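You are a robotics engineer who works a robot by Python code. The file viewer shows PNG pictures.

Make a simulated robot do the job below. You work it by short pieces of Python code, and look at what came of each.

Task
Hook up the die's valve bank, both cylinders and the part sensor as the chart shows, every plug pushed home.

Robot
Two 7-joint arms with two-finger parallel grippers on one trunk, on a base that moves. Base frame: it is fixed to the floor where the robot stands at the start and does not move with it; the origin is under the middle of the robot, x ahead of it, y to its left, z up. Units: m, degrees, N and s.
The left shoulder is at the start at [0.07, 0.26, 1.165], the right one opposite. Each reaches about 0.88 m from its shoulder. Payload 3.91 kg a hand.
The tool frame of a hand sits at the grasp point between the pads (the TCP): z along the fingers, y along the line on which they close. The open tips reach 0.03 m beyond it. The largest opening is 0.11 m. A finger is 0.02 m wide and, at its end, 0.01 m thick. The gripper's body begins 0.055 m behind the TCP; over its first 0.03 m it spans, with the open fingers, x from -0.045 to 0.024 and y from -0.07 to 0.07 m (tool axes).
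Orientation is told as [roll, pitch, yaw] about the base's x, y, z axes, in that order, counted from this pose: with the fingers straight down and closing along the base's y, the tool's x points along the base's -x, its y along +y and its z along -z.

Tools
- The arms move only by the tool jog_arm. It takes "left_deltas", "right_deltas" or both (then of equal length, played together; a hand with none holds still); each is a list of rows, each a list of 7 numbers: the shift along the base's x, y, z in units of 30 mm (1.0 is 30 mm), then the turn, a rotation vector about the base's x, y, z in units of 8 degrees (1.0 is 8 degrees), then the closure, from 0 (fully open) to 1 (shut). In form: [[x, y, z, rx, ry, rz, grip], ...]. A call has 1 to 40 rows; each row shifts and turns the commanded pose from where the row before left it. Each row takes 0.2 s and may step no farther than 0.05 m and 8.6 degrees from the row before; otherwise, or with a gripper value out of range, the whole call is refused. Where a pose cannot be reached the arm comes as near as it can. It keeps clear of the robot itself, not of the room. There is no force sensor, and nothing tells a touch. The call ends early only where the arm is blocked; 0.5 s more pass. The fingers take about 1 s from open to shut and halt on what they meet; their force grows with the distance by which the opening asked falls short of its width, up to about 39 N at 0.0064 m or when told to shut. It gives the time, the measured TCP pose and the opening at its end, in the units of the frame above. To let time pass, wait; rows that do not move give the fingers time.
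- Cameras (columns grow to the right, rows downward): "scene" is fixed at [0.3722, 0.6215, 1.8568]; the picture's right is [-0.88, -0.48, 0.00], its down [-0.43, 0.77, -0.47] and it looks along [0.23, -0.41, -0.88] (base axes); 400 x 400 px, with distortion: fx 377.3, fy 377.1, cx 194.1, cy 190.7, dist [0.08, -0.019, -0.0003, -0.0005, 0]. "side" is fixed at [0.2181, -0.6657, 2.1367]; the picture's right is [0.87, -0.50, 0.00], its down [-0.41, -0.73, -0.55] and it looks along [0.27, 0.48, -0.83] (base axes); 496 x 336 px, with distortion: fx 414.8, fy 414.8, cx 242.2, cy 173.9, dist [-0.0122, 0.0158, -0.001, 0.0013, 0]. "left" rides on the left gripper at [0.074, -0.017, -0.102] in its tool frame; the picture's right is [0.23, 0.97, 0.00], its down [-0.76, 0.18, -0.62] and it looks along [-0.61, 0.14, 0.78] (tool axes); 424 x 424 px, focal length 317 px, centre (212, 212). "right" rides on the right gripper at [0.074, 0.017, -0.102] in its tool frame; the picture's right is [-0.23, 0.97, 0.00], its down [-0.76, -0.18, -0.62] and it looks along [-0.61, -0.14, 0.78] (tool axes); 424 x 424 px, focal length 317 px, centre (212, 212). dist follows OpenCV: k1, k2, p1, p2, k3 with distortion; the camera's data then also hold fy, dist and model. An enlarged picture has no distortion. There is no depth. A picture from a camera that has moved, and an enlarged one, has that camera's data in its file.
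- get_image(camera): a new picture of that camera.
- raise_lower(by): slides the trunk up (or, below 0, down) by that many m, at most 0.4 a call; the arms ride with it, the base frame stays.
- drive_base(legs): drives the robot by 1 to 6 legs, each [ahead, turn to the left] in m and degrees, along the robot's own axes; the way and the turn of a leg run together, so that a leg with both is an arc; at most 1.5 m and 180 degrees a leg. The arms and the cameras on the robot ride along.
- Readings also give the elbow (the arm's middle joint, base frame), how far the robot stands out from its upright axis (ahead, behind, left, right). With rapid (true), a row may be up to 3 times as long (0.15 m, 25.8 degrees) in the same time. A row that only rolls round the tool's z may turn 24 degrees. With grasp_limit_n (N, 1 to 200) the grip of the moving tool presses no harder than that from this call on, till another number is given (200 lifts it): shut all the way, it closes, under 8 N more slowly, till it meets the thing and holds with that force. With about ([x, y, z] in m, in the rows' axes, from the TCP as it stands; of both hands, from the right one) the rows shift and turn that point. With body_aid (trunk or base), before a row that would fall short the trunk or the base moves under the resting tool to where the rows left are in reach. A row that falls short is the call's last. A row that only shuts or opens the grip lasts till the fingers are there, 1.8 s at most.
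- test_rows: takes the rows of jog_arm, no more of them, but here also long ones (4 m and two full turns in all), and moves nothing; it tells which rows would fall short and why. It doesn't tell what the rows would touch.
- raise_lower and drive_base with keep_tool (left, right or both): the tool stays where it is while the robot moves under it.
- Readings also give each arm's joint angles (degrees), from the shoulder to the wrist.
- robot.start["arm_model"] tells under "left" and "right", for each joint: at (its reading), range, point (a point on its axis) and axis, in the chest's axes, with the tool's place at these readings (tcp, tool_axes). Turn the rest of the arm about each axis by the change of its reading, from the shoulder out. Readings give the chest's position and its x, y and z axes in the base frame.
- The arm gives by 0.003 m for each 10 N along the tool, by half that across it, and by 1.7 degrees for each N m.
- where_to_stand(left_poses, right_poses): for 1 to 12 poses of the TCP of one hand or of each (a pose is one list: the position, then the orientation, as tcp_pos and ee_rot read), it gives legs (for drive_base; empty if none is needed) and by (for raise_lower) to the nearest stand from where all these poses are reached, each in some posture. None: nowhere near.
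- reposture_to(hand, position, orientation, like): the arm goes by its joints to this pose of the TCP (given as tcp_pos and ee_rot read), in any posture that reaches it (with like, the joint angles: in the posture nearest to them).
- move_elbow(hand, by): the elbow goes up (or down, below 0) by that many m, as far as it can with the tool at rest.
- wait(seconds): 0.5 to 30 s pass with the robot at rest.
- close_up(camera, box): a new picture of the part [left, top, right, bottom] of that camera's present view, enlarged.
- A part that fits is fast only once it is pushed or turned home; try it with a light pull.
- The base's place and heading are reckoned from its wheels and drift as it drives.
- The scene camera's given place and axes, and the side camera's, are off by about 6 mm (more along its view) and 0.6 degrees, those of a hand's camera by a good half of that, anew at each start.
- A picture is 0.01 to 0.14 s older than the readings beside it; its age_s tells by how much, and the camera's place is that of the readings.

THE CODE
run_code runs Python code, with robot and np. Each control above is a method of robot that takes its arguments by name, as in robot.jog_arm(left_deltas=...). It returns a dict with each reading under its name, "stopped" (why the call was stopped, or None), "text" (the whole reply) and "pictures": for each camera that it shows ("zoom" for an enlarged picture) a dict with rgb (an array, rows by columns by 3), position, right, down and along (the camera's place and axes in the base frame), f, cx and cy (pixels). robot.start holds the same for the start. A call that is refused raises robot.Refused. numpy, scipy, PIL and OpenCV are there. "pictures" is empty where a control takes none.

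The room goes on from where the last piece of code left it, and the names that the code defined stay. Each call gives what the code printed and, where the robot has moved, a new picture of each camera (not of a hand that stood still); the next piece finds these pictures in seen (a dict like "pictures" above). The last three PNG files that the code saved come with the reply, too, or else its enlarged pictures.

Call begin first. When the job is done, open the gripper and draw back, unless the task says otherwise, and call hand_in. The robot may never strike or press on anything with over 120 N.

Request:
begin()

```text
The code runs in /workdir/runs/start0.
time: 0.0
left_tcp_pos: [0.3003, 0.1004, 1.2562]
left_ee_rot: [0.0, 0.0, 0.1]
left_gripper_width: 0.1101
left_joint angles: [146.4, 18.7, -81.1, 118.1, -82.8, 59.4, -161.8]
left_elbow: [0.269, 0.3551, 1.4759]
right_tcp_pos: [0.2928, -0.1197, 1.2347]
right_ee_rot: [0.1, 0.0, -0.1]
right_gripper_width: 0.1101
right_joint angles: [143.8, 22.4, -78.8, 125.2, -80.1, 58.1, -156.3]
right_elbow: [0.2768, -0.3749, 1.4585]
trunk travel left (down, up): [-0.675, 0.265]
robot x, y, heading: [0.0002, 0.0002, -0.1]
stands out: [0.354, 0.284, 0.416, 0.443]
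chest position: [0.0002, 0.0006, 1.1651]
chest axes: [[1.0, 0.0, -0.0001], [0.0, 1.0, 0.0], [0.0001, 0.0, 1.0]]
at 0 s; pictures: scene, right, left, side
```

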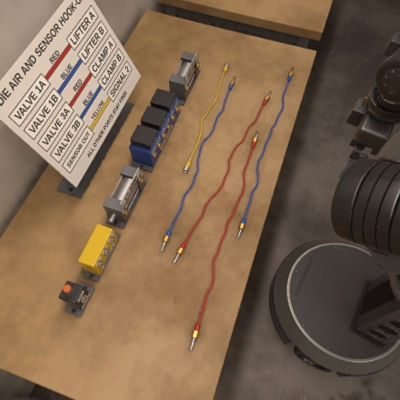

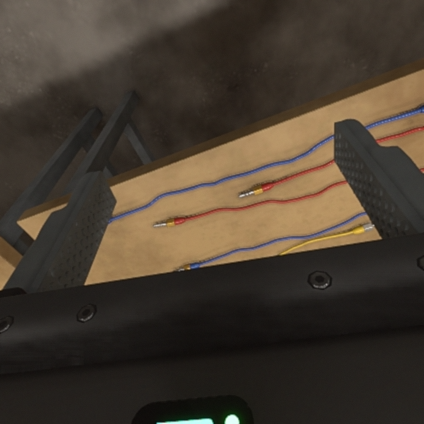

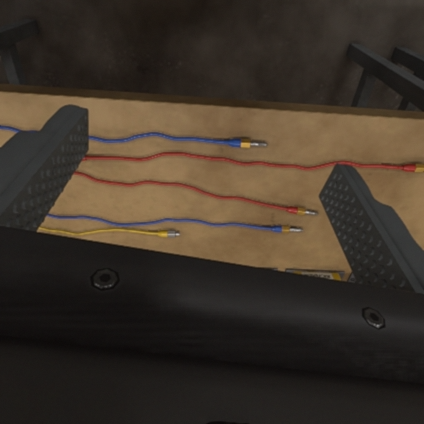

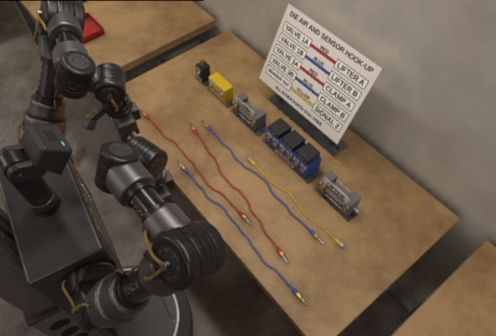

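```python
from PIL import Image
import json
def save(p,name):
    Image.fromarray(np.asarray(p['rgb']).astype(np.uint8)).save(name)
print(robot.start.keys())
print(robot.start['arm_model'])
for k,p in robot.start['pictures'].items():
    print(k,{a:b for a,b in p.items() if a!='rgb'})
r=robot.close_up(camera='side',box=[250,0,400,150]); save(r['pictures']['zoom'],'a.png');print(r['text']); print({a:b for a,b in r['pictures']['zoom'].items() if a!='rgb'})
r=robot.close_up(camera='side',box=[180,50,280,150]); save(r['pictures']['zoom'],'b.png')
r=robot.close_up(camera='side',box=[260,115,370,225]); save(r['pictures']['zoom'],'c.png')
```

```text
dict_keys(['stopped', 'text', 'time', 'left_tcp_pos', 'left_ee_rot', 'left_gripper_width', 'left_joint angles', 'left_elbow', 'right_tcp_pos', 'right_ee_rot', 'right_gripper_width', 'right_joint angles', 'right_elbow', 'trunk travel left (down, up)', 'robot x, y, heading', 'stands out', 'chest position', 'chest axes', 'pictures', 'arm_model'])
{'left': {'at': [146.41, 18.73, -81.1, 118.09, -82.76, 59.35, -161.8], 'range': [[-66.0, 170.0], [-23.0, 147.0], [-147.0, 147.0], [2.0, 144.0], [-84.0, 84.0], [-115.0, 115.0], [-172.0, 172.0]], 'point': [[0.0699, 0.1878, 0.0001], [0.0699, 0.2602, 0.0001], [0.1293, 0.2966, 0.0896], [0.2695, 0.3526, 0.3095], [0.2369, 0.1211, 0.3216], [0.3003, 0.1003, 0.2821], [0.3003, 0.1002, 0.2271]], 'axis': [[0.0, -1.0, 0.0], [-0.8331, 0.0, 0.5531], [-0.5239, -0.3211, -0.789], [0.8505, -0.1465, -0.5051], [-0.4841, 0.1573, -0.8608], [0.311, 0.9504, -0.0012], [-0.0004, 0.0014, 1.0]], 'slides': [False, False, False, False, False, False, False], 'tcp': [0.3003, 0.1, 0.0921], 'tool_axes': [[-1.0, -0.0013, -0.0004], [-0.0013, 1.0, -0.0014], [0.0004, -0.0014, -1.0]]}, 'right': {'at': [143.85, 22.43, -78.84, 125.17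, -80.08, 58.15, -156.25], 'range': [[-66.0, 170.0], [-23.0, 147.0], [-147.0, 147.0], [2.0, 144.0], [-84.0, 84.0], [-115.0, 115.0], [-172.0, 172.0]], 'point': [[0.0699, -0.1878, 0.0001], [0.0699, -0.2601, 0.0001], [0.1318, -0.3034, 0.0848], [0.2782, -0.3764, 0.2954], [0.2325, -0.1468, 0.301], [0.2929, -0.1203, 0.2602], [0.2929, -0.1202, 0.2052]], 'axis': [[0.0, -1.0, 0.0], [0.8075, 0.0, -0.5898], [0.5452, -0.3815, 0.7464], [-0.8358, -0.1789, 0.5191], [0.4829, 0.2105, 0.85], [-0.4014, 0.9159, 0.0012], [0.0006, 0.0016, -1.0]], 'slides': [False, False, False, False, False, False, False], 'tcp': [0.293, -0.12, 0.0702], 'tool_axes': [[-1.0, 0.0015, -0.0006], [0.0015, 1.0, 0.0016], [0.0006, 0.0016, -1.0]]}}
scene {'position': array([0.3722, 0.6215, 1.8568]), 'right': array([-0.8759, -0.4825,  0.    ]), 'down': array([-0.4251,  0.7718, -0.4728]), 'along': array([ 0.2281, -0.4141, -0.8812]), 'f': 377.3, 'cx': 194.1, 'cy': 190.7, 'fy': 377.1, 'dist': array([ 0.08  , -0.019 , -0.0003, -0.0005,  0.    ]), 'model': 'radial', 'age_s': 0.045}
right {'position': array([ 0.2193, -0.1027,  1.3369]), 'right': array([0.2302, 0.9731, 0.0012]), 'down': array([ 0.7612, -0.1809,  0.6227]), 'along': array([ 0.6062, -0.1424, -0.7825]), 'f': 317.3, 'cx': 212.0, 'cy': 212.0, 'age_s': 0.028}
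left {'position': array([0.2261, 0.0837, 1.3582]), 'right': array([-0.2279,  0.9737, -0.0017]), 'down': array([0.7613, 0.1792, 0.6232]), 'along': array([ 0.6071,  0.1407, -0.7821]), 'f': 317.3, 'cx': 212.0, 'cy': 212.0, 'age_s': 0.02}
side {'position': array([ 0.2181, -0.6657,  2.1367]), 'right': array([ 0.8688, -0.4951,  0.    ]), 'down': array([-0.4133, -0.7253, -0.5506]), 'along': array([ 0.2726,  0.4784, -0.8348]), 'f': 414.8, 'cx': 242.2, 'cy': 173.9, 'fy': 414.8, 'dist': array([-0.0122,  0.0158, -0.001 ,  0.0013,  0.    ]), 'model': 'radial', 'age_s': 0.03}
2.20 times; it has an f, cx and cy of its own
{'position': array([ 0.2181, -0.6657,  2.1367]), 'right': array([ 0.8688, -0.4951,  0.    ]), 'down': array([-0.4133, -0.7253, -0.5506]), 'along': array([ 0.2726,  0.4784, -0.8348]), 'f': 913.8, 'cx': 65.6, 'cy': 383.1, 'age_s': 0.03}
at 0 s; pictures: a.png, b.png, c.png
```

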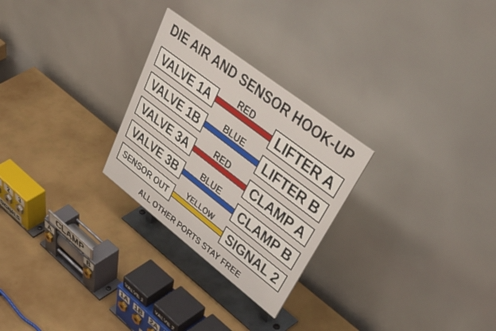

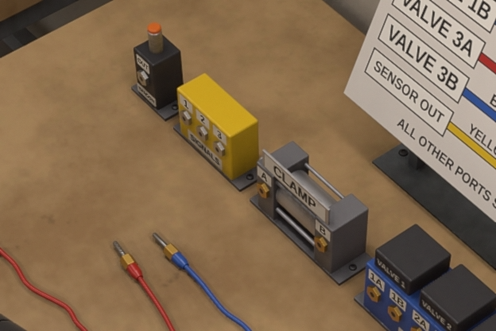

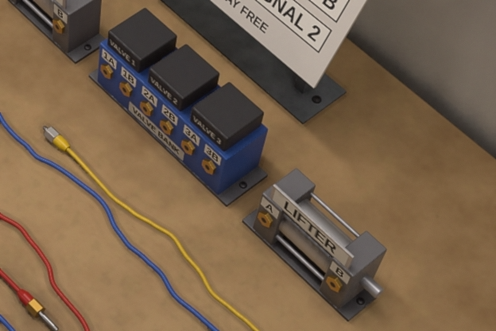

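```python
import cv2
def up(p,name,s=2.5):
    im=Image.fromarray(np.asarray(p['rgb']).astype(np.uint8)); im=im.resize((int(im.width*s),int(im.height*s)),Image.BICUBIC); im.save(name)
Z={}
Z['sc1']=robot.close_up(camera='scene',box=[110,40,310,240])['pictures']['zoom']; up(Z['sc1'],'a.png')
Z['sc2']=robot.close_up(camera='scene',box=[50,160,250,360])['pictures']['zoom']; up(Z['sc2'],'b.png')
Z['si1']=robot.close_up(camera='side',box=[120,50,400,320])['pictures']['zoom']; up(Z['si1'],'c.png')
for k,p in Z.items(): print(k,p['rgb'].shape,p['f'],p['cx'],p['cy'])
```

```text
sc1 (400, 400, 3) 759.8 168.3 300.3
sc2 (400, 400, 3) 761.7 287.3 62.5
si1 (331, 496, 3) 506.6 226.4 151.4
at 0 s; pictures: a.png, b.png, c.png
```

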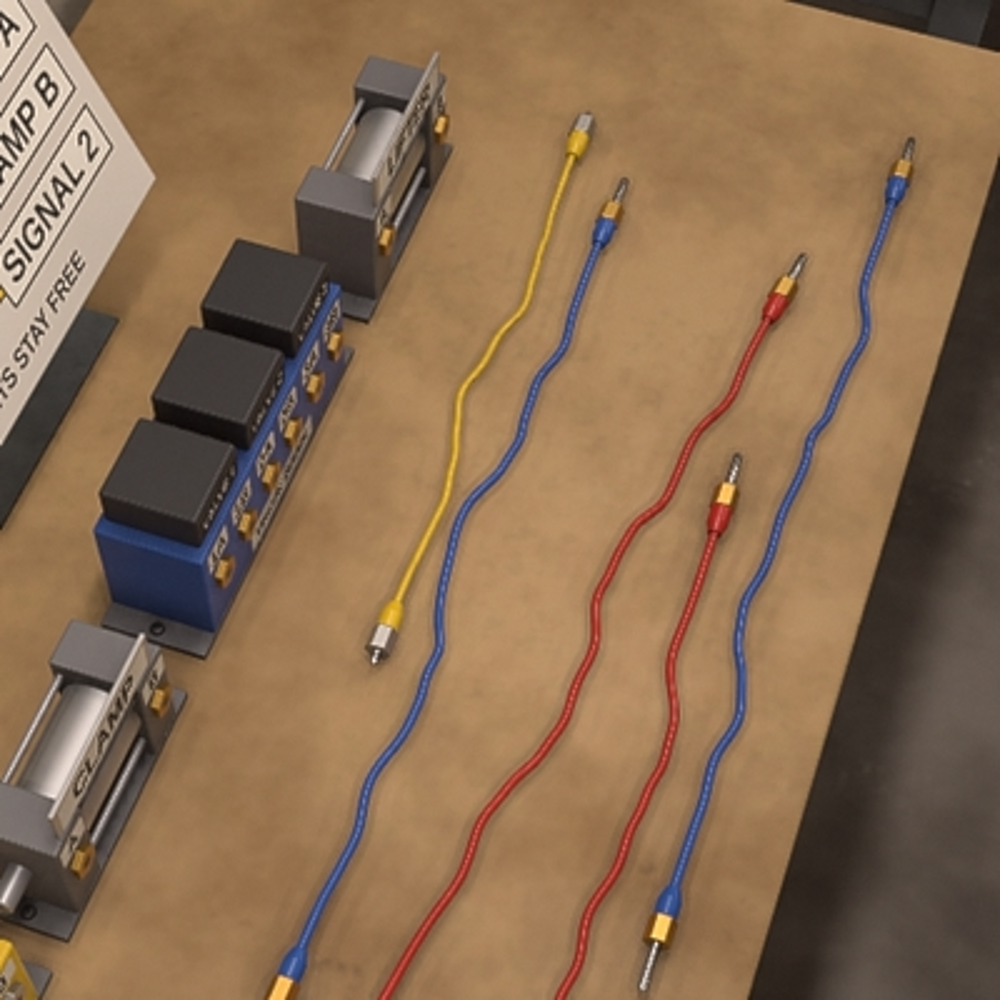

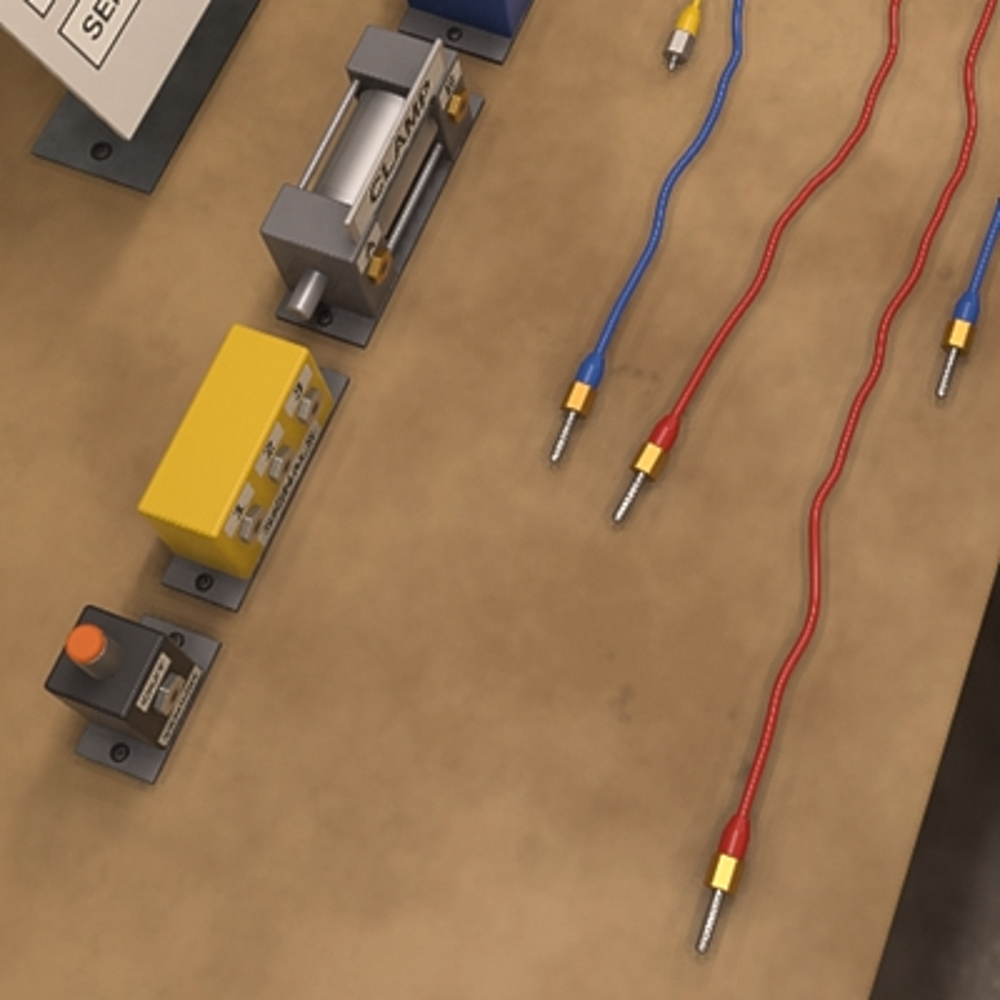

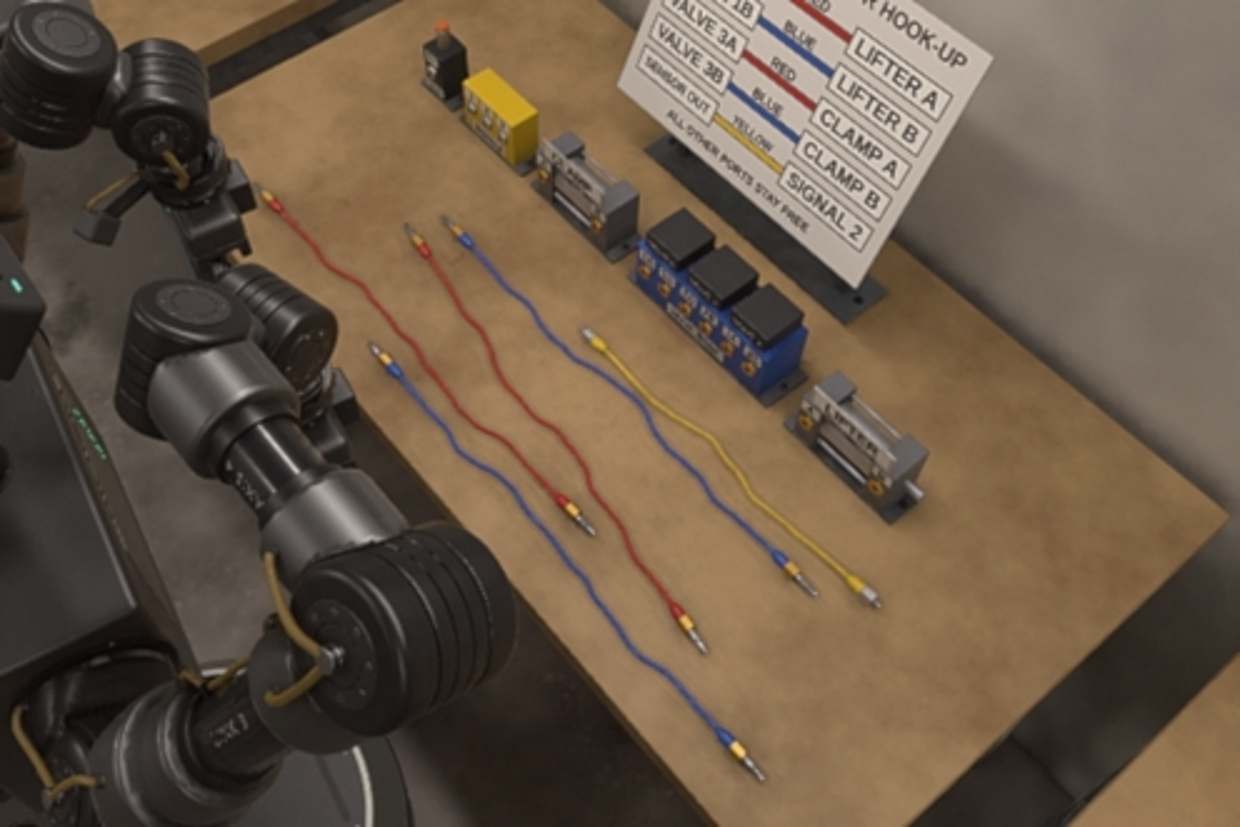

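```python
def ray(p,u,v,s=1.0):
    u=(u+0.5)/s-0.5 if s!=1 else u; v=(v+0.5)/s-0.5 if s!=1 else v
    x=(u-p['cx'])/p['f']; y=(v-p['cy'])/p.get('fy',p['f'])
    if 'dist' in p and p['dist'] is not None:
        K=np.array([[p['f'],0,p['cx']],[0,p.get('fy',p['f']),p['cy']],[0,0,1]])
        x,y=cv2.undistortPoints(np.array([[[u,v]]],float),K,np.array(p['dist'],float))[0,0]
    d=np.array(p['along'])+x*np.array(p['right'])+y*np.array(p['down'])
    return np.array(p['position'],float),d/np.linalg.norm(d)
def tri(rays):
    A=np.zeros((3,3));b=np.zeros(3)
    for o,d in rays:
        M=np.eye(3)-np.outer(d,d);A+=M;b+=M@o
    X=np.linalg.solve(A,b)
    return X,[float(np.linalg.norm((np.eye(3)-np.outer(d,d))@(X-o))) for o,d in rays]
def onz(r,z):
    o,d=r; return o+d*(z-o[2])/d[2]
def proj(p,X):
    X=np.array(X)-np.array(p['position']); z=X@np.array(p['along'])
    return np.array([p['cx']+p['f']*(X@np.array(p['right']))/z, p['cy']+p.get('fy',p['f'])*(X@np.array(p['down']))/z])
np.set_printoptions(precision=4,suppress=True)
pts={
'Y_R hex':(('sc1',583,125),(868,595)),
'Y_L hex':(('sc1',381,638),(589,335)),
'B1_R hex':(('sc1',612,211),(794,571)),
'B1_R tip':(('sc1',625,179),(816,595)),
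'B1_L hex':(('sc2',579,398),(456,230)),
'B1_L tip':(('sc2',554,461),(444,217)),
'R1_R hex':(('sc1',786,288),(686,622)),
'R1_R tip':(('sc1',804,255),(706,652)),
'R1_L hex':(('sc2',649,460),(417,240)),
'R1_L tip':(('sc2',617,521),(407,225)),
'R2_R hex':(('sc1',726,495),(573,510)),
'R2_R tip':(('sc1',738,455),(594,534)),
'R2_L hex':(('sc2',724,873),(267,196)),
'B2_R hex':(('sc1',903,168),(738,751)),
'B2_R tip':(('sc1',912,138),(765,780)),
'B2_L hex':(('sc1',661,927),(384,358)),
'B2_L tip':(('sc1',644,988),(370,343)),
'LiftA':(('sc1',386,240),(804,422)),
'LiftB':(('sc1',441,127),(876,488)),
'1A':(('sc1',224,570),(645,271)),
'3B':(('sc1',335,342),(748,368)),
'ClA':(('sc2',378,265),(543,174)),
'ClB':(('sc2',456,105),(596,224)),
'Sig2':(('sc2',277,462),(487,116)),
'Sens':(('sc2',168,692),(431,72)),
}
P0={}
for k,((c,u,v),(u2,v2)) in pts.items():
    X,e=tri([ray(Z[c],u,v,2.5),ray(Z['si1'],u2,v2,2.5)]);P0[k]=X;print(k,X,np.round(e,4))
```

```text
Y_R hex [ 0.7731 -0.3429  0.8719] [0.0017 0.0017]
Y_L hex [0.6867 0.102  0.872 ] [0.0002 0.0002]
B1_R hex [ 0.7199 -0.2802  0.8708] [0.0026 0.0026]
B1_R tip [ 0.7257 -0.3142  0.868 ] [0.0021 0.0021]
B1_L hex [0.6204 0.3287 0.8758] [0.0006 0.0006]
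B1_L tip [0.6179 0.3635 0.8664] [0.0012 0.0012]
R1_R hex [ 0.5853 -0.2723  0.8728] [0.0026 0.0026]
R1_R tip [ 0.587  -0.3095  0.8683] [0.0023 0.0023]
R1_L hex [0.5698 0.3404 0.8736] [0.0004 0.0004]
R1_L tip [0.5706 0.3758 0.8657] [0.0007 0.0007]
R2_R hex [ 0.5487 -0.0968  0.8718] [0.0016 0.0016]
R2_R tip [ 0.5555 -0.1323  0.8675] [0.0013 0.0013]
R2_L hex [0.4317 0.5055 0.8741] [0.0017 0.0017]
B2_R hex [ 0.557  -0.4137  0.8724] [0.002 0.002]
B2_R tip [ 0.5645 -0.45    0.8672] [0.0031 0.0031]
B2_L hex [0.4546 0.1932 0.875 ] [0.0008 0.0008]
B2_L tip [0.4492 0.2272 0.8672] [0.0006 0.0006]
LiftA [ 0.8227 -0.1472  0.9115] [0.0004 0.0004]
LiftB [ 0.8411 -0.2557  0.9111] [0.0011 0.0011]
1A [0.7795 0.1267 0.912 ] [0.0007 0.0007]
3B [ 0.8084 -0.0553  0.9128] [0.0005 0.0005]
ClA [0.7475 0.3266 0.9141] [0.0007 0.0007]
ClB [0.765  0.2207 0.9129] [0.0006 0.0006]
Sig2 [0.7286 0.447  0.9223] [0.0015 0.0015]
Sens [0.7073 0.568  0.9142] [0.0014 0.0014]
at 0 s; pictures: none, as the robot has not moved
```

```python
from scipy.spatial.transform import Rotation as Rot
from scipy.optimize import least_squares
AM=robot.start['arm_model']
R0=np.diag([-1.,1,-1])
def rpy2R(e): return Rot.from_euler('xyz',e,degrees=True).as_matrix()@R0
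def R2rpy(R): return Rot.from_matrix(R@R0.T).as_euler('xyz',degrees=True)
def fk(h,q,allp=False):
    m=AM[h];R=np.eye(3);t=np.zeros(3);ps=[]
    for i in range(7):
        a=np.array(m['axis'][i]);a/=np.linalg.norm(a);p=np.array(m['point'][i])
        ps.append(R@p+t)
        Ri=Rot.from_rotvec(a*np.radians(q[i]-m['at'][i])).as_matrix()
        t=R@(p-Ri@p)+t;R=R@Ri
    T=np.array(m['tool_axes']).T
    if allp: return R@np.array(m['tcp'])+t,R@T,np.array(ps)
    return R@np.array(m['tcp'])+t,R@T
for h in('left','right'):
    print(h,fk(h,[0,0,0,0,0,0,0],True)); 
    p,R=fk(h,[0,0,0,90,0,0,0]);print(p,R)
# table edges
sc=robot.start['pictures']['scene']; si=robot.start['pictures']['side']
for uv in [(212,398),(262,230),(316,52),(148,11)]: print('scene edge',onz(ray(sc,*uv),0.865))
for uv in [(282,334),(459,218),(215,33)]: print('side edge',onz(ray(si,*uv),0.865))
for uv in [(272,290),(290,350),(330,382)]: print('base rim',onz(ray(sc,*uv),0.2))
X=np.array([P0[k] for k in ['LiftA','LiftB','1A','3B','ClA','ClB','Sig2','Sens']]);print(np.degrees(np.arctan(np.polyfit(X[:,1],X[:,0],1)[0])))
for k,((c,u,v),(u2,v2)) in {'chart BR':(('sc1',155,180),(857,288)),'chart BL':(('sc2',128,138),(617,86))}.items():
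    print(k,tri([ray(Z[c],u,v,2.5),ray(Z['si1'],u2,v2,2.5)]))
```

```text
left (array([ 0.0701,  0.2601, -0.8778]), array([[-1.    ,  0.0002,  0.0002],
       [ 0.0002,  1.    , -0.0002],
       [-0.0002, -0.0002, -1.    ]]), array([[ 0.0699,  0.1878,  0.0001],
       [ 0.0699,  0.2602,  0.0001],
       [ 0.0699,  0.2602, -0.1133],
       [ 0.101 ,  0.2602, -0.3782],
       [ 0.07  ,  0.2601, -0.6103],
       [ 0.0701,  0.2601, -0.6878],
       [ 0.0701,  0.2601, -0.7428]]))
[ 0.6006  0.2601 -0.4092] [[ 0.0002  0.0002  1.    ]
 [ 0.0001  1.     -0.0002]
 [-1.      0.0001  0.0002]]
right (array([ 0.0698, -0.2601, -0.8779]), array([[-1.    ,  0.    , -0.0001],
       [ 0.    ,  1.    ,  0.0001],
       [ 0.    ,  0.0001, -1.    ]]), array([[ 0.0699, -0.1878,  0.0001],
       [ 0.0699, -0.2601,  0.0001],
       [ 0.0699, -0.2601, -0.1134],
       [ 0.1008, -0.2601, -0.3783],
       [ 0.0698, -0.2601, -0.6104],
       [ 0.0698, -0.2601, -0.6879],
       [ 0.0698, -0.2601, -0.7429]]))
[ 0.6005 -0.2601 -0.4093] [[-0.     -0.      1.    ]
 [ 0.0001  1.      0.    ]
 [-1.      0.0001 -0.0001]]
scene edge [0.3359 0.6031 0.865 ]
scene edge [0.4008 0.1732 0.865 ]
scene edge [ 0.5167 -0.5602  0.865 ]
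scene edge [ 1.1719 -0.4568  0.865 ]
side edge [ 0.456  -0.4833  0.865 ]
side edge [ 1.1898 -0.4634  0.865 ]
side edge [0.9169 0.8214 0.865 ]
base rim [0.2694 0.1081 0.2   ]
base rim [0.1148 0.2922 0.2   ]
base rim [-0.0583  0.3214  0.2   ]
-9.131420653356459
chart BR (array([ 0.9408, -0.0624,  0.9851]), [0.003070769564415115, 0.003070769564415257])
chart BL (array([0.872 , 0.3519, 0.9882]), [0.00010631557316075206, 0.00010631557316088896])
at 0 s; pictures: none, as the robot has not moved
```

```python
def ik(h,p,R,q0,wq=0.0005):
    rg=np.array(AM[h]['range']);q0=np.clip(np.array(q0,float),rg[:,0]+1,rg[:,1]-1)
    mid=rg.mean(1);half=(rg[:,1]-rg[:,0])/2
    def f(q):
        pp,RR=fk(h,q)
        return np.r_[(pp-p)*10,Rot.from_matrix(RR@R.T).as_rotvec()*2,0.02*((q-mid)/half)**3]
    s=least_squares(f,q0,bounds=(rg[:,0],rg[:,1]))
    return s.x,np.linalg.norm(s.fun[:3])/10,np.degrees(np.linalg.norm(s.fun[3:6])/2)
np.set_printoptions(precision=3,suppress=True,linewidth=160)
for adv,cz in[(0.12,1.28),(0.12,1.38)]:
  for tilt in(0,20):
    print('adv',adv,'cz',cz,'tilt',tilt)
    for nm,u,w,z,yaw in [('1A',.765,0,.935,0),('3B',.765,-.184,.935,0),('ClA',.765,.203,.935,0),('sens',.765,.447,.935,0),('YL',.694,-.009,.895,90),('B1L',.665,.225,.895,90),('R2L',.507,.43,.895,90),('B2L',.48,.118,.895,90),('B2R mirrored',.484,.497,.895,90),('YR mirrored',.708,.462,.895,90)]:
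        q,e,er=ik('left',np.array([u-adv,w,z-cz]),rpy2R([0,-tilt,yaw]),[30,40,-30,70,0,-50,0])
        print(nm,np.round(q),round(e,4),round(er,1),'elbow',fk('left',q,True)[2][3]+[adv,0,cz])
```

```text
adv 0.12 cz 1.28 tilt 0
1A [ 65. -17.  -7.  25. -61. -91.  79.] 0.0 0.0 elbow [0.53  0.148 1.153]
3B [ 65. -23. -34.  27. -58. -62.  96.] 0.0472 16.6 elbow [0.51  0.097 1.158]
ClA [  44.   -2.  -12.   70.   17. -114.   -5.] 0.0 0.0 elbow [0.474 0.242 1.029]
sens [  47.   14.   10.   61.    7. -110.  -23.] 0.0 0.0 elbow [0.478 0.355 1.051]
YL [  39.  -16.  -34.   66.   31. -110.   96.] 0.0 0.0 elbow [0.438 0.139 1.02 ]
B1L [  24.   -2.   -4.   95.    0. -115.   94.] 0.0134 4.4 elbow [0.373 0.247 0.948]
R2L [   4.    2.   28.  121.   -0. -115.   62.] 0.0241 10.2 elbow [0.242 0.288 0.905]
B2L [  -2.    1.  -26.  128.    0. -115.  116.] 0.0249 10.8 elbow [0.207 0.252 0.901]
B2R mirrored [   6.    4.   39.  118.   -0. -115.   51.] 0.0234 9.7 elbow [0.251 0.309 0.909]
YR mirrored [  36.   14.   14.   74.    7. -112.   64.] 0.0 0.0 elbow [0.428 0.358 1.001]
adv 0.12 cz 1.28 tilt 20
1A [ 41. -13. -29.  71.  -0. -96.  32.] 0.0 0.0 elbow [0.451 0.163 1.022]
3B [ 59. -23. -46.  39. -41. -69.  90.] 0.0244 8.1 elbow [0.493 0.092 1.126]
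ClA [  35.    1.  -17.   87.   26. -102.   -9.] 0.0 0.0 elbow [0.429 0.258 0.985]
sens [ 38.   9.  16.  79.  23. -99. -40.] 0.0 0.0 elbow [0.441 0.327 1.003]
YL [  47.  -17.  -48.   53.   24. -114.  109.] 0.0 0.0 elbow [0.463 0.126 1.053]
B1L [  28.    8.  -26.   92.    0. -115.  109.] 0.021 6.6 elbow [0.391 0.302 0.961]
R2L [  -2.   20.    6.  123.   -0. -115.   85.] 0.0145 6.2 elbow [0.207 0.391 0.924]
B2L [   8.   13.  -45.  123.   -0. -115.  132.] 0.0436 18.7 elbow [0.262 0.323 0.913]
B2R mirrored [  -3.   19.   18.  121.   -0. -115.   73.] 0.0075 3.2 elbow [0.199 0.393 0.924]
YR mirrored [  33.   21.   -9.   78.    9. -109.   78.] 0.0 0.0 elbow [0.407 0.394 0.999]
adv 0.12 cz 1.38 tilt 0
1A [ 55. -18. -16.  25. -21. -81.  44.] 0.0 0.0 elbow [0.501 0.138 1.201]
3B [ 54. -23. -35.  28. -37. -62.  77.] 0.0571 16.1 elbow [0.482 0.096 1.202]
ClA [ 46.  -1.   4.  46. -54. -94.  52.] 0.0 0.0 elbow [0.485 0.257 1.141]
sens [ 51.  20.  10.  33. -48. -84.  26.] 0.0 0.0 elbow [0.484 0.393 1.18 ]
YL [ 35. -18. -24.  53.   7. -92. 112.] 0.0 0.0 elbow [0.419 0.134 1.105]
B1L [  23.    1.  -14.   81.   27. -105.   76.] 0.0 0.0 elbow [0.365 0.261 1.043]
R2L [   1.    8.   17.  106.   21. -111.   53.] 0.0 0.0 elbow [0.229 0.323 1.008]
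B2L [   5.    9.  -42.  112.   27. -112.  106.] 0.0 0.0 elbow [0.247 0.298 1.007]
B2R mirrored [   3.    8.   30.  103.   17. -110.   43.] 0.0 0.0 elbow [0.235 0.331 1.01 ]
YR mirrored [ 38.  10.  11.  52.  44. -92.  31.] 0.0 0.0 elbow [0.443 0.335 1.108]
adv 0.12 cz 1.38 tilt 20
1A [ 49.  -7. -42.  50. -47. -70.  85.] 0.0 0.0 elbow [0.487 0.197 1.153]
3B [ 53. -23. -53.  33. -24. -59.  78.] 0.0347 8.6 elbow [0.47 0.09 1.19]
ClA [ 33.   5.  -8.  72. -48. -82.  54.] 0.0 0.0 elbow [0.422 0.286 1.081]
sens [ 34.  16.  20.  62. -48. -77.  23.] 0.0 0.0 elbow [0.418 0.375 1.099]
YL [ 45. -21. -40.  32.   6. -93. 125.] 0.0 0.0 elbow [0.453 0.105 1.155]
B1L [  29.    9.  -39.   77.   23. -108.   97.] 0.0 0.0 elbow [0.393 0.3   1.062]
R2L [  -3.   24.   -7.  109.   13. -106.   85.] 0.0 0.0 elbow [0.204 0.411 1.032]
B2L [  10.   10.  -48.  106.    0. -115.  136.] 0.0137 5.2 elbow [0.274 0.302 1.012]
B2R mirrored [  -7.   22.    7.  108.   13. -102.   73.] 0.0 0.0 elbow [0.179 0.406 1.03 ]
YR mirrored [ 33.  16. -14.  59.  40. -90.  53.] 0.0 0.0 elbow [0.414 0.355 1.089]
at 0 s; pictures: none, as the robot has not moved
```

```python
import time
def fkj(h,q):
    m=AM[h];R=np.eye(3);t=np.zeros(3);ps=[];ax=[]
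    for i in range(7):
        a=np.array(m['axis'][i]);a=a/np.linalg.norm(a);p=np.array(m['point'][i])
        ps.append(R@p+t);ax.append(R@a)
        th=np.radians(q[i]-m['at'][i]);K=np.array([[0,-a[2],a[1]],[a[2],0,-a[0]],[-a[1],a[0],0]])
        Ri=np.eye(3)+np.sin(th)*K+(1-np.cos(th))*K@K
        t=R@(p-Ri@p)+t;R=R@Ri
    P=R@np.array(m['tcp'])+t;ps=np.array(ps);ax=np.array(ax)
    J=np.vstack([np.cross(ax,P-ps).T,ax.T])
    return P,R@np.array(m['tool_axes']).T,J,ps
def ik2(h,p,R,q0,n=60,k=0.3):
    rg=np.array(AM[h]['range']);mid=rg.mean(1);half=(rg[:,1]-rg[:,0])/2;q=np.array(q0,float)
    for it in range(n):
        P,RR,J,ps=fkj(h,q);e=np.r_[p-P,0.3*Rot.from_matrix(R@RR.T).as_rotvec()];J[3:]*=0.3
        Ji=J.T@np.linalg.inv(J@J.T+1e-4*np.eye(6));dq=Ji@e
        if it<n-12:
            g=-((q-mid)/half)**5*k; dq+=(np.eye(7)-Ji@J)@g
        dq=np.degrees(dq);dq*=min(1,15/max(abs(dq).max(),1e-9));q=np.clip(q+dq,rg[:,0],rg[:,1])
    P,RR,J,ps=fkj(h,q)
    return q,np.linalg.norm(p-P)+0.3*np.linalg.norm(Rot.from_matrix(R@RR.T).as_rotvec()),min((q-rg[:,0]).min(),(rg[:,1]-q).min()),ps
t0=time.time()
for adv,cz in[(0.15,1.2),(0.15,1.35)]:
  for tilt in(0,15):
    print('adv',adv,'cz',cz,'tilt',tilt)
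    for nm,u,w,z,yaw in [('1B',.765,-0.037,.935,0),('ClA',.765,.203,.935,0),('sens',.765,.447,.935,0),('YL',.694,-.009,.895,90),('R2L',.507,.43,.895,90),('B2L',.48,.118,.895,90),('YRm',.708,.462,.895,90)]:
        out=''
        for s in([30,40,-30,70,0,-80,0],[80,60,-90,70,-70,0,60],[140,25,-80,100,-70,60,-150],[80,60,-90,70,-70,-30,120]):
            q,e,m,ps=ik2('left',np.array([u-adv,w,z-cz]),rpy2R([0,-tilt,yaw]),s)
            if e<1e-3: out+=f" {np.round(q).astype(int).tolist()} m{m:.0f} ez{ps[3][2]+cz:.2f};"
        print(nm,out)
print(time.time()-t0)
```

```text
adv 0.15 cz 1.2 tilt 0
1B  [96, -21, -120, 33, -76, 30, 146] m2 ez1.22; [96, -21, -120, 33, -76, 30, 146] m2 ez1.22;
ClA  [100, 18, -112, 73, -75, 14, 145] m9 ez1.25; [100, 18, -112, 73, -75, 14, 145] m9 ez1.25;
sens  [101, 38, -117, 62, -76, 17, 113] m8 ez1.24; [101, 38, -117, 62, -76, 17, 113] m8 ez1.24;
YL  [98, -6, -115, 74, -67, 15, -98] m17 ez1.24;
R2L  [100, 71, -112, 129, -78, -6, -123] m6 ez1.21;
B2L  [102, 10, -116, 137, -65, -9, -57] m7 ez1.26;
YRm  [101, 48, -121, 80, -69, 11, -148] m15 ez1.24;
adv 0.15 cz 1.2 tilt 15
1B  [48, -16, -37, 74, 22, -112, 19] m3 ez0.98; [93, -9, -98, 59, -79, -8, 158] m5 ez1.21; [93, -9, -98, 59, -79, -8, 158] m5 ez1.21;
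ClA  [97, 26, -104, 90, -73, -7, 154] m11 ez1.24; [97, 26, -104, 90, -73, -7, 154] m11 ez1.24;
sens  [96, 51, -102, 81, -70, -3, 120] m14 ez1.22; [96, 51, -102, 81, -70, -3, 120] m14 ez1.22;
YL  [100, -20, -126, 61, -75, 24, -102] m3 ez1.24;
R2L  [108, 57, -129, 134, -81, -13, -105] m3 ez1.25;
B2L  [105, -3, -120, 131, -68, 2, -51] m13 ez1.28;
YRm  [102, 42, -125, 83, -74, 1, -140] m10 ez1.24;
adv 0.15 cz 1.35 tilt 0
1B  [47, -21, -17, 44, -12, -94, 39] m2 ez1.13;
ClA  [35, -2, -9, 72, 11, -108, -2] m7 ez1.06; [79, 16, -100, 57, -73, -2, 132] m11 ez1.27; [79, 16, -100, 57, -73, -2, 132] m11 ez1.27;
sens  [39, 12, 17, 63, -8, -104, -13] m11 ez1.08; [78, 34, -101, 44, -71, 5, 102] m13 ez1.28; [78, 34, -101, 44, -71, 5, 102] m13 ez1.28;
YL  [32, -16, -35, 64, 35, -102, 93] m7 ez1.06; [30, -16, -25, 68, -2, -102, 121] m7 ez1.05; [76, -9, -111, 54, -67, 0, -115] m14 ez1.25; [30, -16, -26, 68, 3, -102, 117] m7 ez1.05;
R2L  [63, 67, -97, 113, -63, -22, -139] m21 ez1.27;
B2L  [76, 12, -118, 119, -68, -27, -75] m16 ez1.24;
YRm  [29, 13, 10, 71, 28, -104, 47] m11 ez1.05; [81, 43, -118, 65, -55, 8, -153] m19 ez1.29; [37, 12, 40, 59, -72, -106, 123] m9 ez1.07;
adv 0.15 cz 1.35 tilt 15
1B  [39, -15, -31, 62, -6, -90, 40] m8 ez1.08; [57, -11, -47, 43, -69, -65, 111] m12 ez1.17; [57, -11, -47, 43, -69, -65, 111] m12 ez1.17;
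ClA  [28, -1, -11, 85, 10, -98, 1] m17 ez1.03; [71, 24, -87, 76, -70, -27, 136] m14 ez1.24; [71, 24, -87, 76, -70, -27, 136] m14 ez1.24;
sens  [32, 7, 27, 77, -15, -95, -13] m20 ez1.05; [68, 47, -82, 68, -62, -15, 105] m22 ez1.25; [68, 47, -82, 68, -62, -15, 105] m22 ez1.25;
YL  [39, -17, -49, 54, 34, -105, 102] m6 ez1.09; [37, -15, -40, 58, 6, -106, 124] m8 ez1.08; [37, -15, -42, 58, 11, -106, 120] m8 ez1.08;
R2L  [-7, 24, -3, 117, 22, -112, 74] m3 ez1.00; [74, 55, -114, 115, -73, -31, -119] m11 ez1.27;
B2L  [81, -3, -127, 113, -73, -16, -63] m11 ez1.27;
YRm  [27, 19, -9, 75, 31, -102, 59] m13 ez1.04; [27, 16, 12, 74, -33, -102, 104] m13 ez1.04; [80, 38, -117, 67, -64, -8, -147] m20 ez1.28; [27, 16, 11, 75, -30, -102, 102] m13 ez1.04;
3.2661917209625244
at 0 s; pictures: none, as the robot has not moved
```

```python
S={}
def upd(r):
    for k in r:
        if k not in('pictures','text'): S[k]=r[k]
    if r.get('stopped'): print('STOPPED',r['stopped'])
    return r
r=upd(robot.raise_lower(by=0.22));print(r['text'])
r=upd(robot.drive_base(legs=[[0,9.2]]));print(r['text'])
TH=np.radians(9.15)
Ru=np.array([[np.cos(TH),-np.sin(TH),0],[np.sin(TH),np.cos(TH),0],[0,0,1]])
def W(u,w,z): return Ru@np.array([u,w,z])
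def U(p): return Ru.T@np.array(p)
for h,s in(('left',1),('right',-1)):
    q,e,m,ps=ik2(h,np.array([0.52,s*0.26,1.17-1.385]),rpy2R([0,-25,0]),[30,10,0,90,0,-80,0]);print(h,q,e,m)
```

```text
time: 3.3
left_tcp_pos: [0.2997, 0.0995, 1.4755]
left_ee_rot: [0.0, 0.0, 0.1]
left_gripper_width: 0.1101
left_joint angles: [146.4, 18.7, -81.2, 118.2, -82.5, 59.3, -161.7]
left_elbow: [0.2697, 0.3557, 1.696]
right_tcp_pos: [0.2929, -0.1208, 1.454]
right_ee_rot: [0.1, 0.0, -0.1]
right_gripper_width: 0.1101
right_joint angles: [143.8, 22.4, -78.8, 125.3, -80.0, 58.1, -156.1]
right_elbow: [0.2787, -0.3789, 1.6788]
trunk travel left (down, up): [-0.895, 0.045]
robot x, y, heading: [0.0002, 0.0002, -0.1]
stands out: [0.355, 0.284, 0.416, 0.443]
chest position: [-0.0003, 0.0002, 1.3841]
chest axes: [[1.0, 0.0, -0.0002], [0.0, 1.0, 0.0], [0.0002, 0.0, 1.0]]
time: 5.1
left_tcp_pos: [0.2813, 0.1455, 1.477]
left_ee_rot: [0.0, 0.0, 9.3]
left_gripper_width: 0.1101
left_joint angles: [146.6, 18.7, -81.3, 118.0, -82.6, 59.5, -161.8]
left_elbow: [0.2083, 0.3911, 1.6943]
right_tcp_pos: [0.3078, -0.0734, 1.4551]
right_ee_rot: [0.0, -0.1, 9.0]
right_gripper_width: 0.1101
right_joint angles: [143.9, 22.4, -78.9, 125.1, -80.1, 58.2, -156.3]
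right_elbow: [0.3364, -0.3284, 1.6794]
trunk travel left (down, up): [-0.895, 0.045]
robot x, y, heading: [0.0006, -0.0004, 8.9]
stands out: [0.354, 0.284, 0.415, 0.443]
chest position: [0.0002, -0.0013, 1.3851]
chest axes: [[0.9875, 0.1578, 0.0], [-0.1578, 0.9875, 0.0005], [0.0001, -0.0005, 1.0]]
left [  31.405    9.526  -11.204  127.288   15.607 -115.      -1.304] 0.1529164882104886 0.0
right [  31.415    9.594  -11.284  127.298   15.704 -115.      -1.312] 0.1528376077867297 0.0
at 5 s; pictures: scene, right, left, side
```

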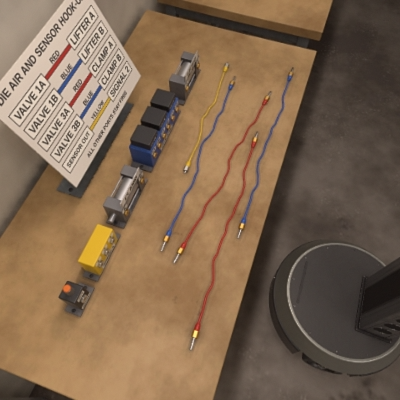

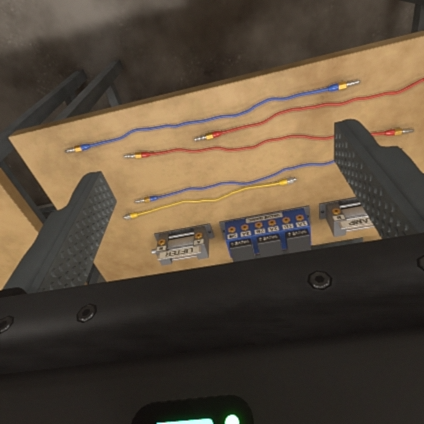

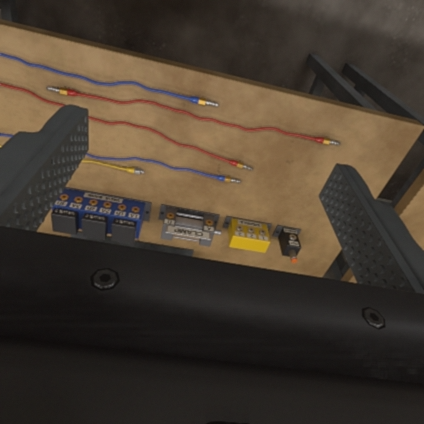

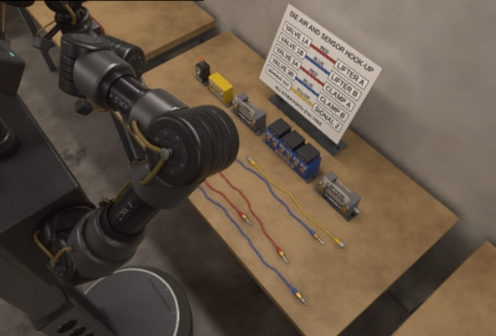

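```python
def toChest(p,R):
    C=np.array(S['chest axes']).T
    return C.T@(np.array(p)-np.array(S['chest position'])),C.T@R
def RU(tilt,yaw=0,roll=0): return Ru@rpy2R([roll,-tilt,yaw])
for h,s in(('left',1),('right',-1)):
    p=W(0.52,s*0.27,1.12);R=RU(45)
    q,e,m,ps=ik2(h,*toChest(p,R),[20,10,0,100,0,-80,0]);print(h,q,e,m)
    if e<1e-3:
        try:
            r=upd(robot.reposture_to(hand=h,position=p.tolist(),orientation=R2rpy(R).tolist(),like=q.tolist()));print(r['text'])
        except robot.Refused as ex: print('refused',ex)
```

```text
left [ 13.956  14.893 -15.712 132.105  26.717 -99.21   -5.203] 3.8636722503222173e-16 11.894931625398414
time: 10.1
left_tcp_pos: [0.4694, 0.3506, 1.1194]
left_ee_rot: [0.1, -44.9, 9.1]
left_gripper_width: 0.1101
left_joint angles: [31.0, 37.1, -53.9, 132.2, 66.8, -99.5, -5.0]
left_elbow: [0.1697, 0.5009, 1.1239]
right_tcp_pos: [0.3084, -0.0716, 1.4541]
right_ee_rot: [0.0, -0.1, 9.0]
right_gripper_width: 0.1101
right_joint angles: [143.9, 22.4, -78.8, 125.1, -80.1, 58.2, -156.3]
right_elbow: [0.3364, -0.3284, 1.6794]
trunk travel left (down, up): [-0.895, 0.045]
robot x, y, heading: [0.0006, -0.0004, 8.9]
stands out: [0.548, 0.284, 0.548, 0.442]
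chest position: [0.0004, 0.0004, 1.3836]
chest axes: [[0.9875, 0.1578, -0.0001], [-0.1578, 0.9875, -0.0002], [0.0001, 0.0002, 1.0]]
right [ 14.271  15.024 -16.11  132.203  26.332 -99.487  -4.547] 1.0928833826892993e-15 11.796566927315268
time: 16.0
left_tcp_pos: [0.4698, 0.3502, 1.1199]
left_ee_rot: [0.1, -44.8, 8.8]
left_gripper_width: 0.1101
left_joint angles: [31.4, 37.2, -54.3, 132.1, 67.2, -99.5, -5.0]
left_elbow: [0.1721, 0.5025, 1.1233]
right_tcp_pos: [0.5554, -0.1852, 1.1188]
right_ee_rot: [0.4, -45.0, 8.7]
right_gripper_width: 0.1101
right_joint angles: [31.1, 36.8, -54.0, 132.0, 67.5, -99.3, -5.4]
right_elbow: [0.3189, -0.4208, 1.1205]
trunk travel left (down, up): [-0.895, 0.045]
robot x, y, heading: [0.0006, -0.0004, 8.9]
stands out: [0.549, 0.284, 0.548, 0.546]
chest position: [0.0005, -0.0, 1.3839]
chest axes: [[0.9875, 0.1578, -0.0001], [-0.1578, 0.9875, 0.0001], [0.0001, -0.0001, 1.0]]
at 16 s; pictures: scene, right, left, side
```

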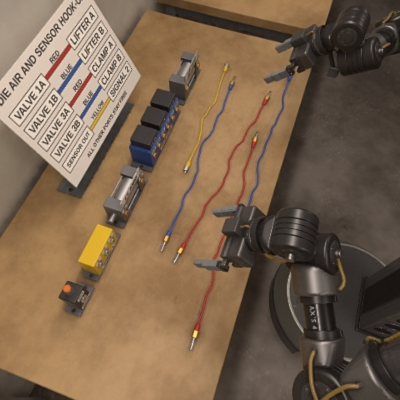

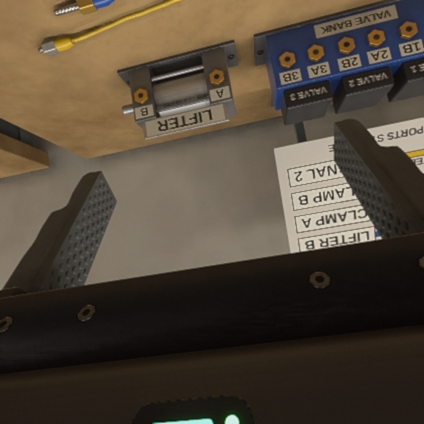

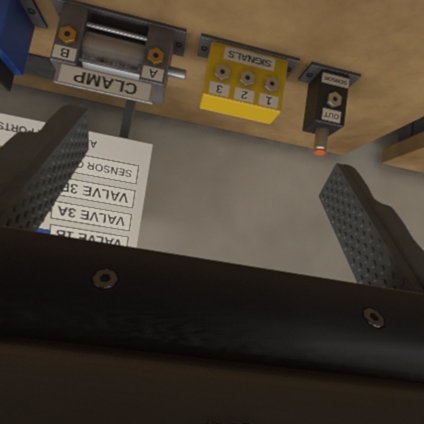

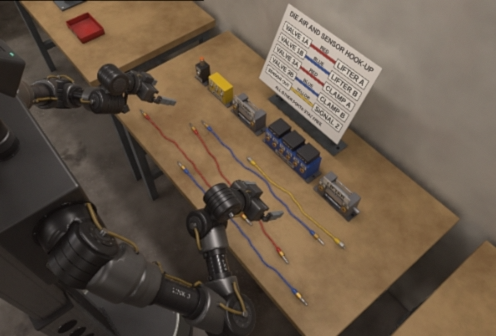

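```python
r=upd(robot.drive_base(legs=[[0.15,0]]));print(r['text'])
G={'left':0.0,'right':0.0}
def pose(h): return np.array(S[h+'_tcp_pos']),rpy2R(S[h+'_ee_rot'])
def mkrows(h,wps,step=0.03,rstep=6,start=None):
    p,R=pose(h) if start is None else start
    segs=[]
    for wp in wps:
        p1,R1=wp[0],wp[1]
        if p1 is None:p1=p
        if R1 is None:R1=R
        d=np.array(p1)-p;rv=np.degrees(Rot.from_matrix(R1@R.T).as_rotvec())
        segs.append((d,rv,max(1,int(np.ceil(max(np.linalg.norm(d)/step,np.linalg.norm(rv)/rstep))))))
        p,R=np.array(p1),R1
    return segs
def rows_of(segs,g,ns=None):
    rows=[]
    for i,(d,rv,n) in enumerate(segs):
        if ns: n=ns[i]
        rows+= [list(map(float,np.r_[d/n/0.03,rv/n/8,g]))]*n
    return rows
def show(hs=('left','right')):
    for h in hs:
        p,R=pose(h);print(h,'uwz',np.round(U(p),4),'rpy',np.round(R2rpy(Ru.T@R),1),'w',S[h+'_gripper_width'],'q',np.round(S[h+'_joint angles']).astype(int).tolist(),'el',np.round(U(S[h+'_elbow']),2),'cz',S['chest position'][2],'t',S['time'])
def go(left=None,right=None,step=0.03,rstep=6,test=False,quiet=False,**kw):
    D={h:mkrows(h,w,step,rstep) for h,w in(('left',left),('right',right)) if w is not None}
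    ns=[max(D[h][i][2] for h in D) for i in range(len(list(D.values())[0]))]
    rows={h+'_deltas':rows_of(D[h],G[h],ns) for h in D}
    N=sum(ns)
    if test:
        r=robot.test_rows(**{k:[list(map(float,np.r_[d/0.03,rv/8,G[k[:-7]]])) for d,rv,n in D[k[:-7]]] for k in rows});print(r['text']);return r
    for i in range(0,N,40):
        r=upd(robot.jog_arm(**{k:v[i:i+40] for k,v in rows.items()},**kw))
        if r.get('stopped'): print(r['text']);break
    if not quiet: show(D.keys())
    return r
def grip(h,width=None,g=None,**kw):
    if g is None: g=1-width/0.11
    G[h]=float(g)
    r=upd(robot.jog_arm(**{h+'_deltas':[[0,0,0,0,0,0,G[h]]]},**kw));print(h,'width',S[h+'_gripper_width']);return r
show()
r=go(left=[(W(0.68,0.38,1.02),RU(20))],right=[(W(0.68,-0.3,1.02),RU(20))],test=True)
```

```text
time: 18.2
left_tcp_pos: [0.6165, 0.3723, 1.1218]
left_ee_rot: [0.1, -45.1, 9.0]
left_gripper_width: 0.1101
left_joint angles: [31.4, 37.2, -54.3, 132.1, 67.2, -99.5, -5.0]
left_elbow: [0.3191, 0.5253, 1.1246]
right_tcp_pos: [0.7043, -0.1589, 1.1189]
right_ee_rot: [0.2, -45.1, 9.1]
right_gripper_width: 0.1101
right_joint angles: [31.2, 36.8, -54.0, 131.9, 67.3, -99.3, -5.3]
right_elbow: [0.4689, -0.3978, 1.1226]
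trunk travel left (down, up): [-0.895, 0.045]
robot x, y, heading: [0.1495, 0.0231, 9.4]
stands out: [0.548, 0.284, 0.548, 0.546]
chest position: [0.1471, 0.0218, 1.385]
chest axes: [[0.9872, 0.1594, 0.001], [-0.1594, 0.9872, 0.0], [-0.001, -0.0001, 1.0]]
left uwz [0.668 0.27  1.122] rpy [  0.1 -45.1  -0.2] w 0.1101 q [31, 37, -54, 132, 67, -100, -5] el [0.4  0.47 1.12] cz 1.385 t 18.2
right uwz [ 0.67  -0.269  1.119] rpy [  0.2 -45.1  -0.1] w 0.1101 q [31, 37, -54, 132, 67, -99, -5] el [ 0.4  -0.47  1.12] cz 1.385 t 18.2
left hand would fall short: row 1 (row 1: the arm would meet the robot's body; short by 0.131 m and 22.0 degrees; another posture of the arm reaches the last pose; with body_aid the robot looks for a place from which the rows are in reach)
right hand would fall short: row 1 (row 1: the arm would meet the robot's body; short by 0.087 m and 21.0 degrees; another posture of the arm reaches the last pose; with body_aid the robot looks for a place from which the rows are in reach)
at 18 s; pictures: scene, right, left, side
```

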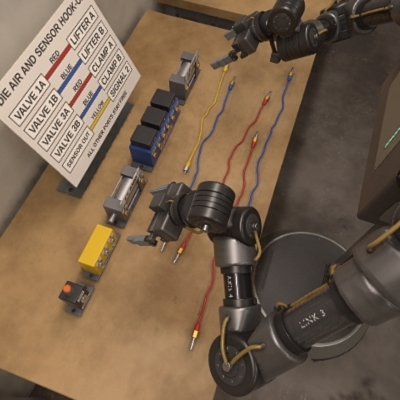

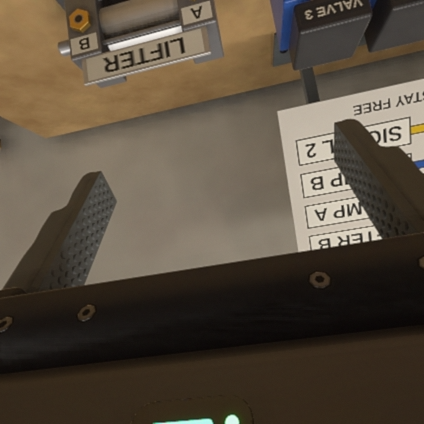

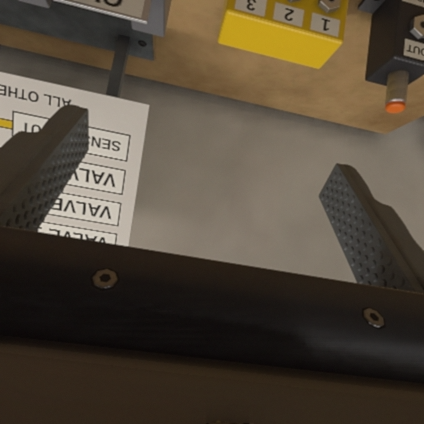

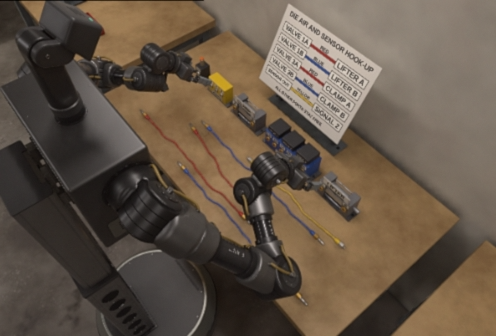

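```python
for nm,wp in {'a':[(W(0.68,0.38,1.0),RU(45)),(W(0.72,0.38,0.96),RU(30)),(W(0.76,0.38,0.935),RU(20)),(W(0.76,0.38,0.935),RU(10))],
 'b':[(W(0.72,0.27,0.96),RU(40)),(W(0.70,0.225,0.93),RU(30,30)),(W(0.665,0.225,0.9),RU(15,60)),(W(0.665,0.225,0.895),RU(10,90))],
 'c':[(W(0.72,0.27,0.96),RU(40)),(W(0.76,0.1,0.935),RU(30)),(W(0.76,0.0,0.935),RU(20)),(W(0.76,-0.04,0.935),RU(10))],
 'd':[(W(0.72,0.27,0.96),RU(40)),(W(0.6,0.3,0.93),RU(30,45)),(W(0.507,0.43,0.895),RU(20,90)),(W(0.507,0.43,0.895),RU(10,90))],
 }.items():
    print(nm);go(left=wp,test=True)
    q=S['left_joint angles']
    for p,R in wp:
        q,e,m,ps=ik2('left',*toChest(p,R),q);print('   ',np.round(q),round(e,3))
```

```text
a
left hand would fall short: row 1, 2 (row 1: the arm would meet the robot's body; short by 0.039 m and 0.0 degrees; another posture of the arm reaches the last pose; with body_aid the robot looks for a place from which the rows are in reach)
    [  33.  -23.   54.  113.   47.  -83. -104.] 0.047
    [ 21.  -7.  22.  97.  37. -85. -60.] 0.0
    [ 28.   0.  15.  80.  33. -87. -48.] 0.0
    [ 31.   5.   6.  72.  34. -95. -42.] 0.0
b
every row is in reach
    [  8.   1.   3. 105.  -7. -73.   4.] 0.0
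    [ 23.  19. -48.  97.  33. -91.  42.] 0.0
    [  20.   12.  -35.   91.   25. -103.   66.] 0.0
    [  21.    8.  -28.   86.   26. -107.   89.] 0.0
c
left hand would fall short: row 4 (row 4: the arm would meet the robot's body; short by 0.03 m and 7.0 degrees; another posture of the arm reaches the last pose; with body_aid the robot looks for a place from which the rows are in reach)
    [  8.   1.   3. 105.  -7. -73.   4.] 0.0
    [ 25.   2. -33.  84.   5. -79.  28.] 0.0
    [ 34.  -8. -34.  68. -11. -84.  46.] 0.0
    [ 45. -15. -28.  45. -38. -82.  70.] 0.0
d
every row is in reach
    [  8.   1.   3. 105.  -7. -73.   4.] 0.0
    [  17.   36.  -54.  114.   28. -100.   70.] 0.0
    [  -6.   29.  -13.  112.   27. -106.   80.] 0.0
    [  -7.   15.    6.  111.   21. -107.   65.] 0.0
at 18 s; pictures: scene, side
```

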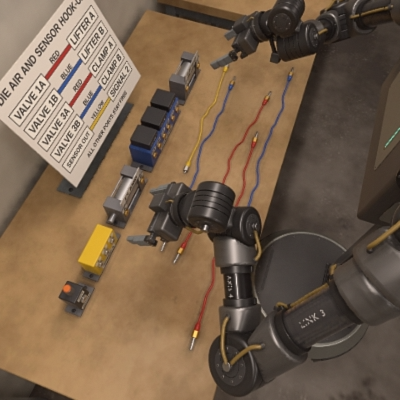

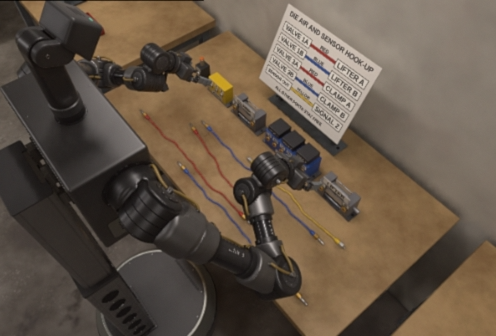

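```python
L=[(W(0.69,0.27,1.0),RU(40)),(W(0.70,0.26,0.97),RU(25))];Rr=[(W(0.69,-0.27,1.0),RU(40)),(W(0.70,-0.26,0.97),RU(25))]
r=go(left=L,right=Rr,test=True)
if 'short' not in r['text']:
    go(left=L,right=Rr)
```

```text
every row is in reach
left uwz [0.701 0.261 0.968] rpy [  0.2 -24.6   0. ] w 0.1101 q [20, 9, -24, 101, 68, -96, -43] el [0.37 0.3  1.04] cz 1.3854 t 20.2
right uwz [ 0.701 -0.261  0.97 ] rpy [ -0.2 -25.   -0.3] w 0.1101 q [19, 9, -25, 102, 67, -96, -41] el [ 0.37 -0.31  1.04] cz 1.3854 t 20.2
at 20 s; pictures: scene, right, left, side
```

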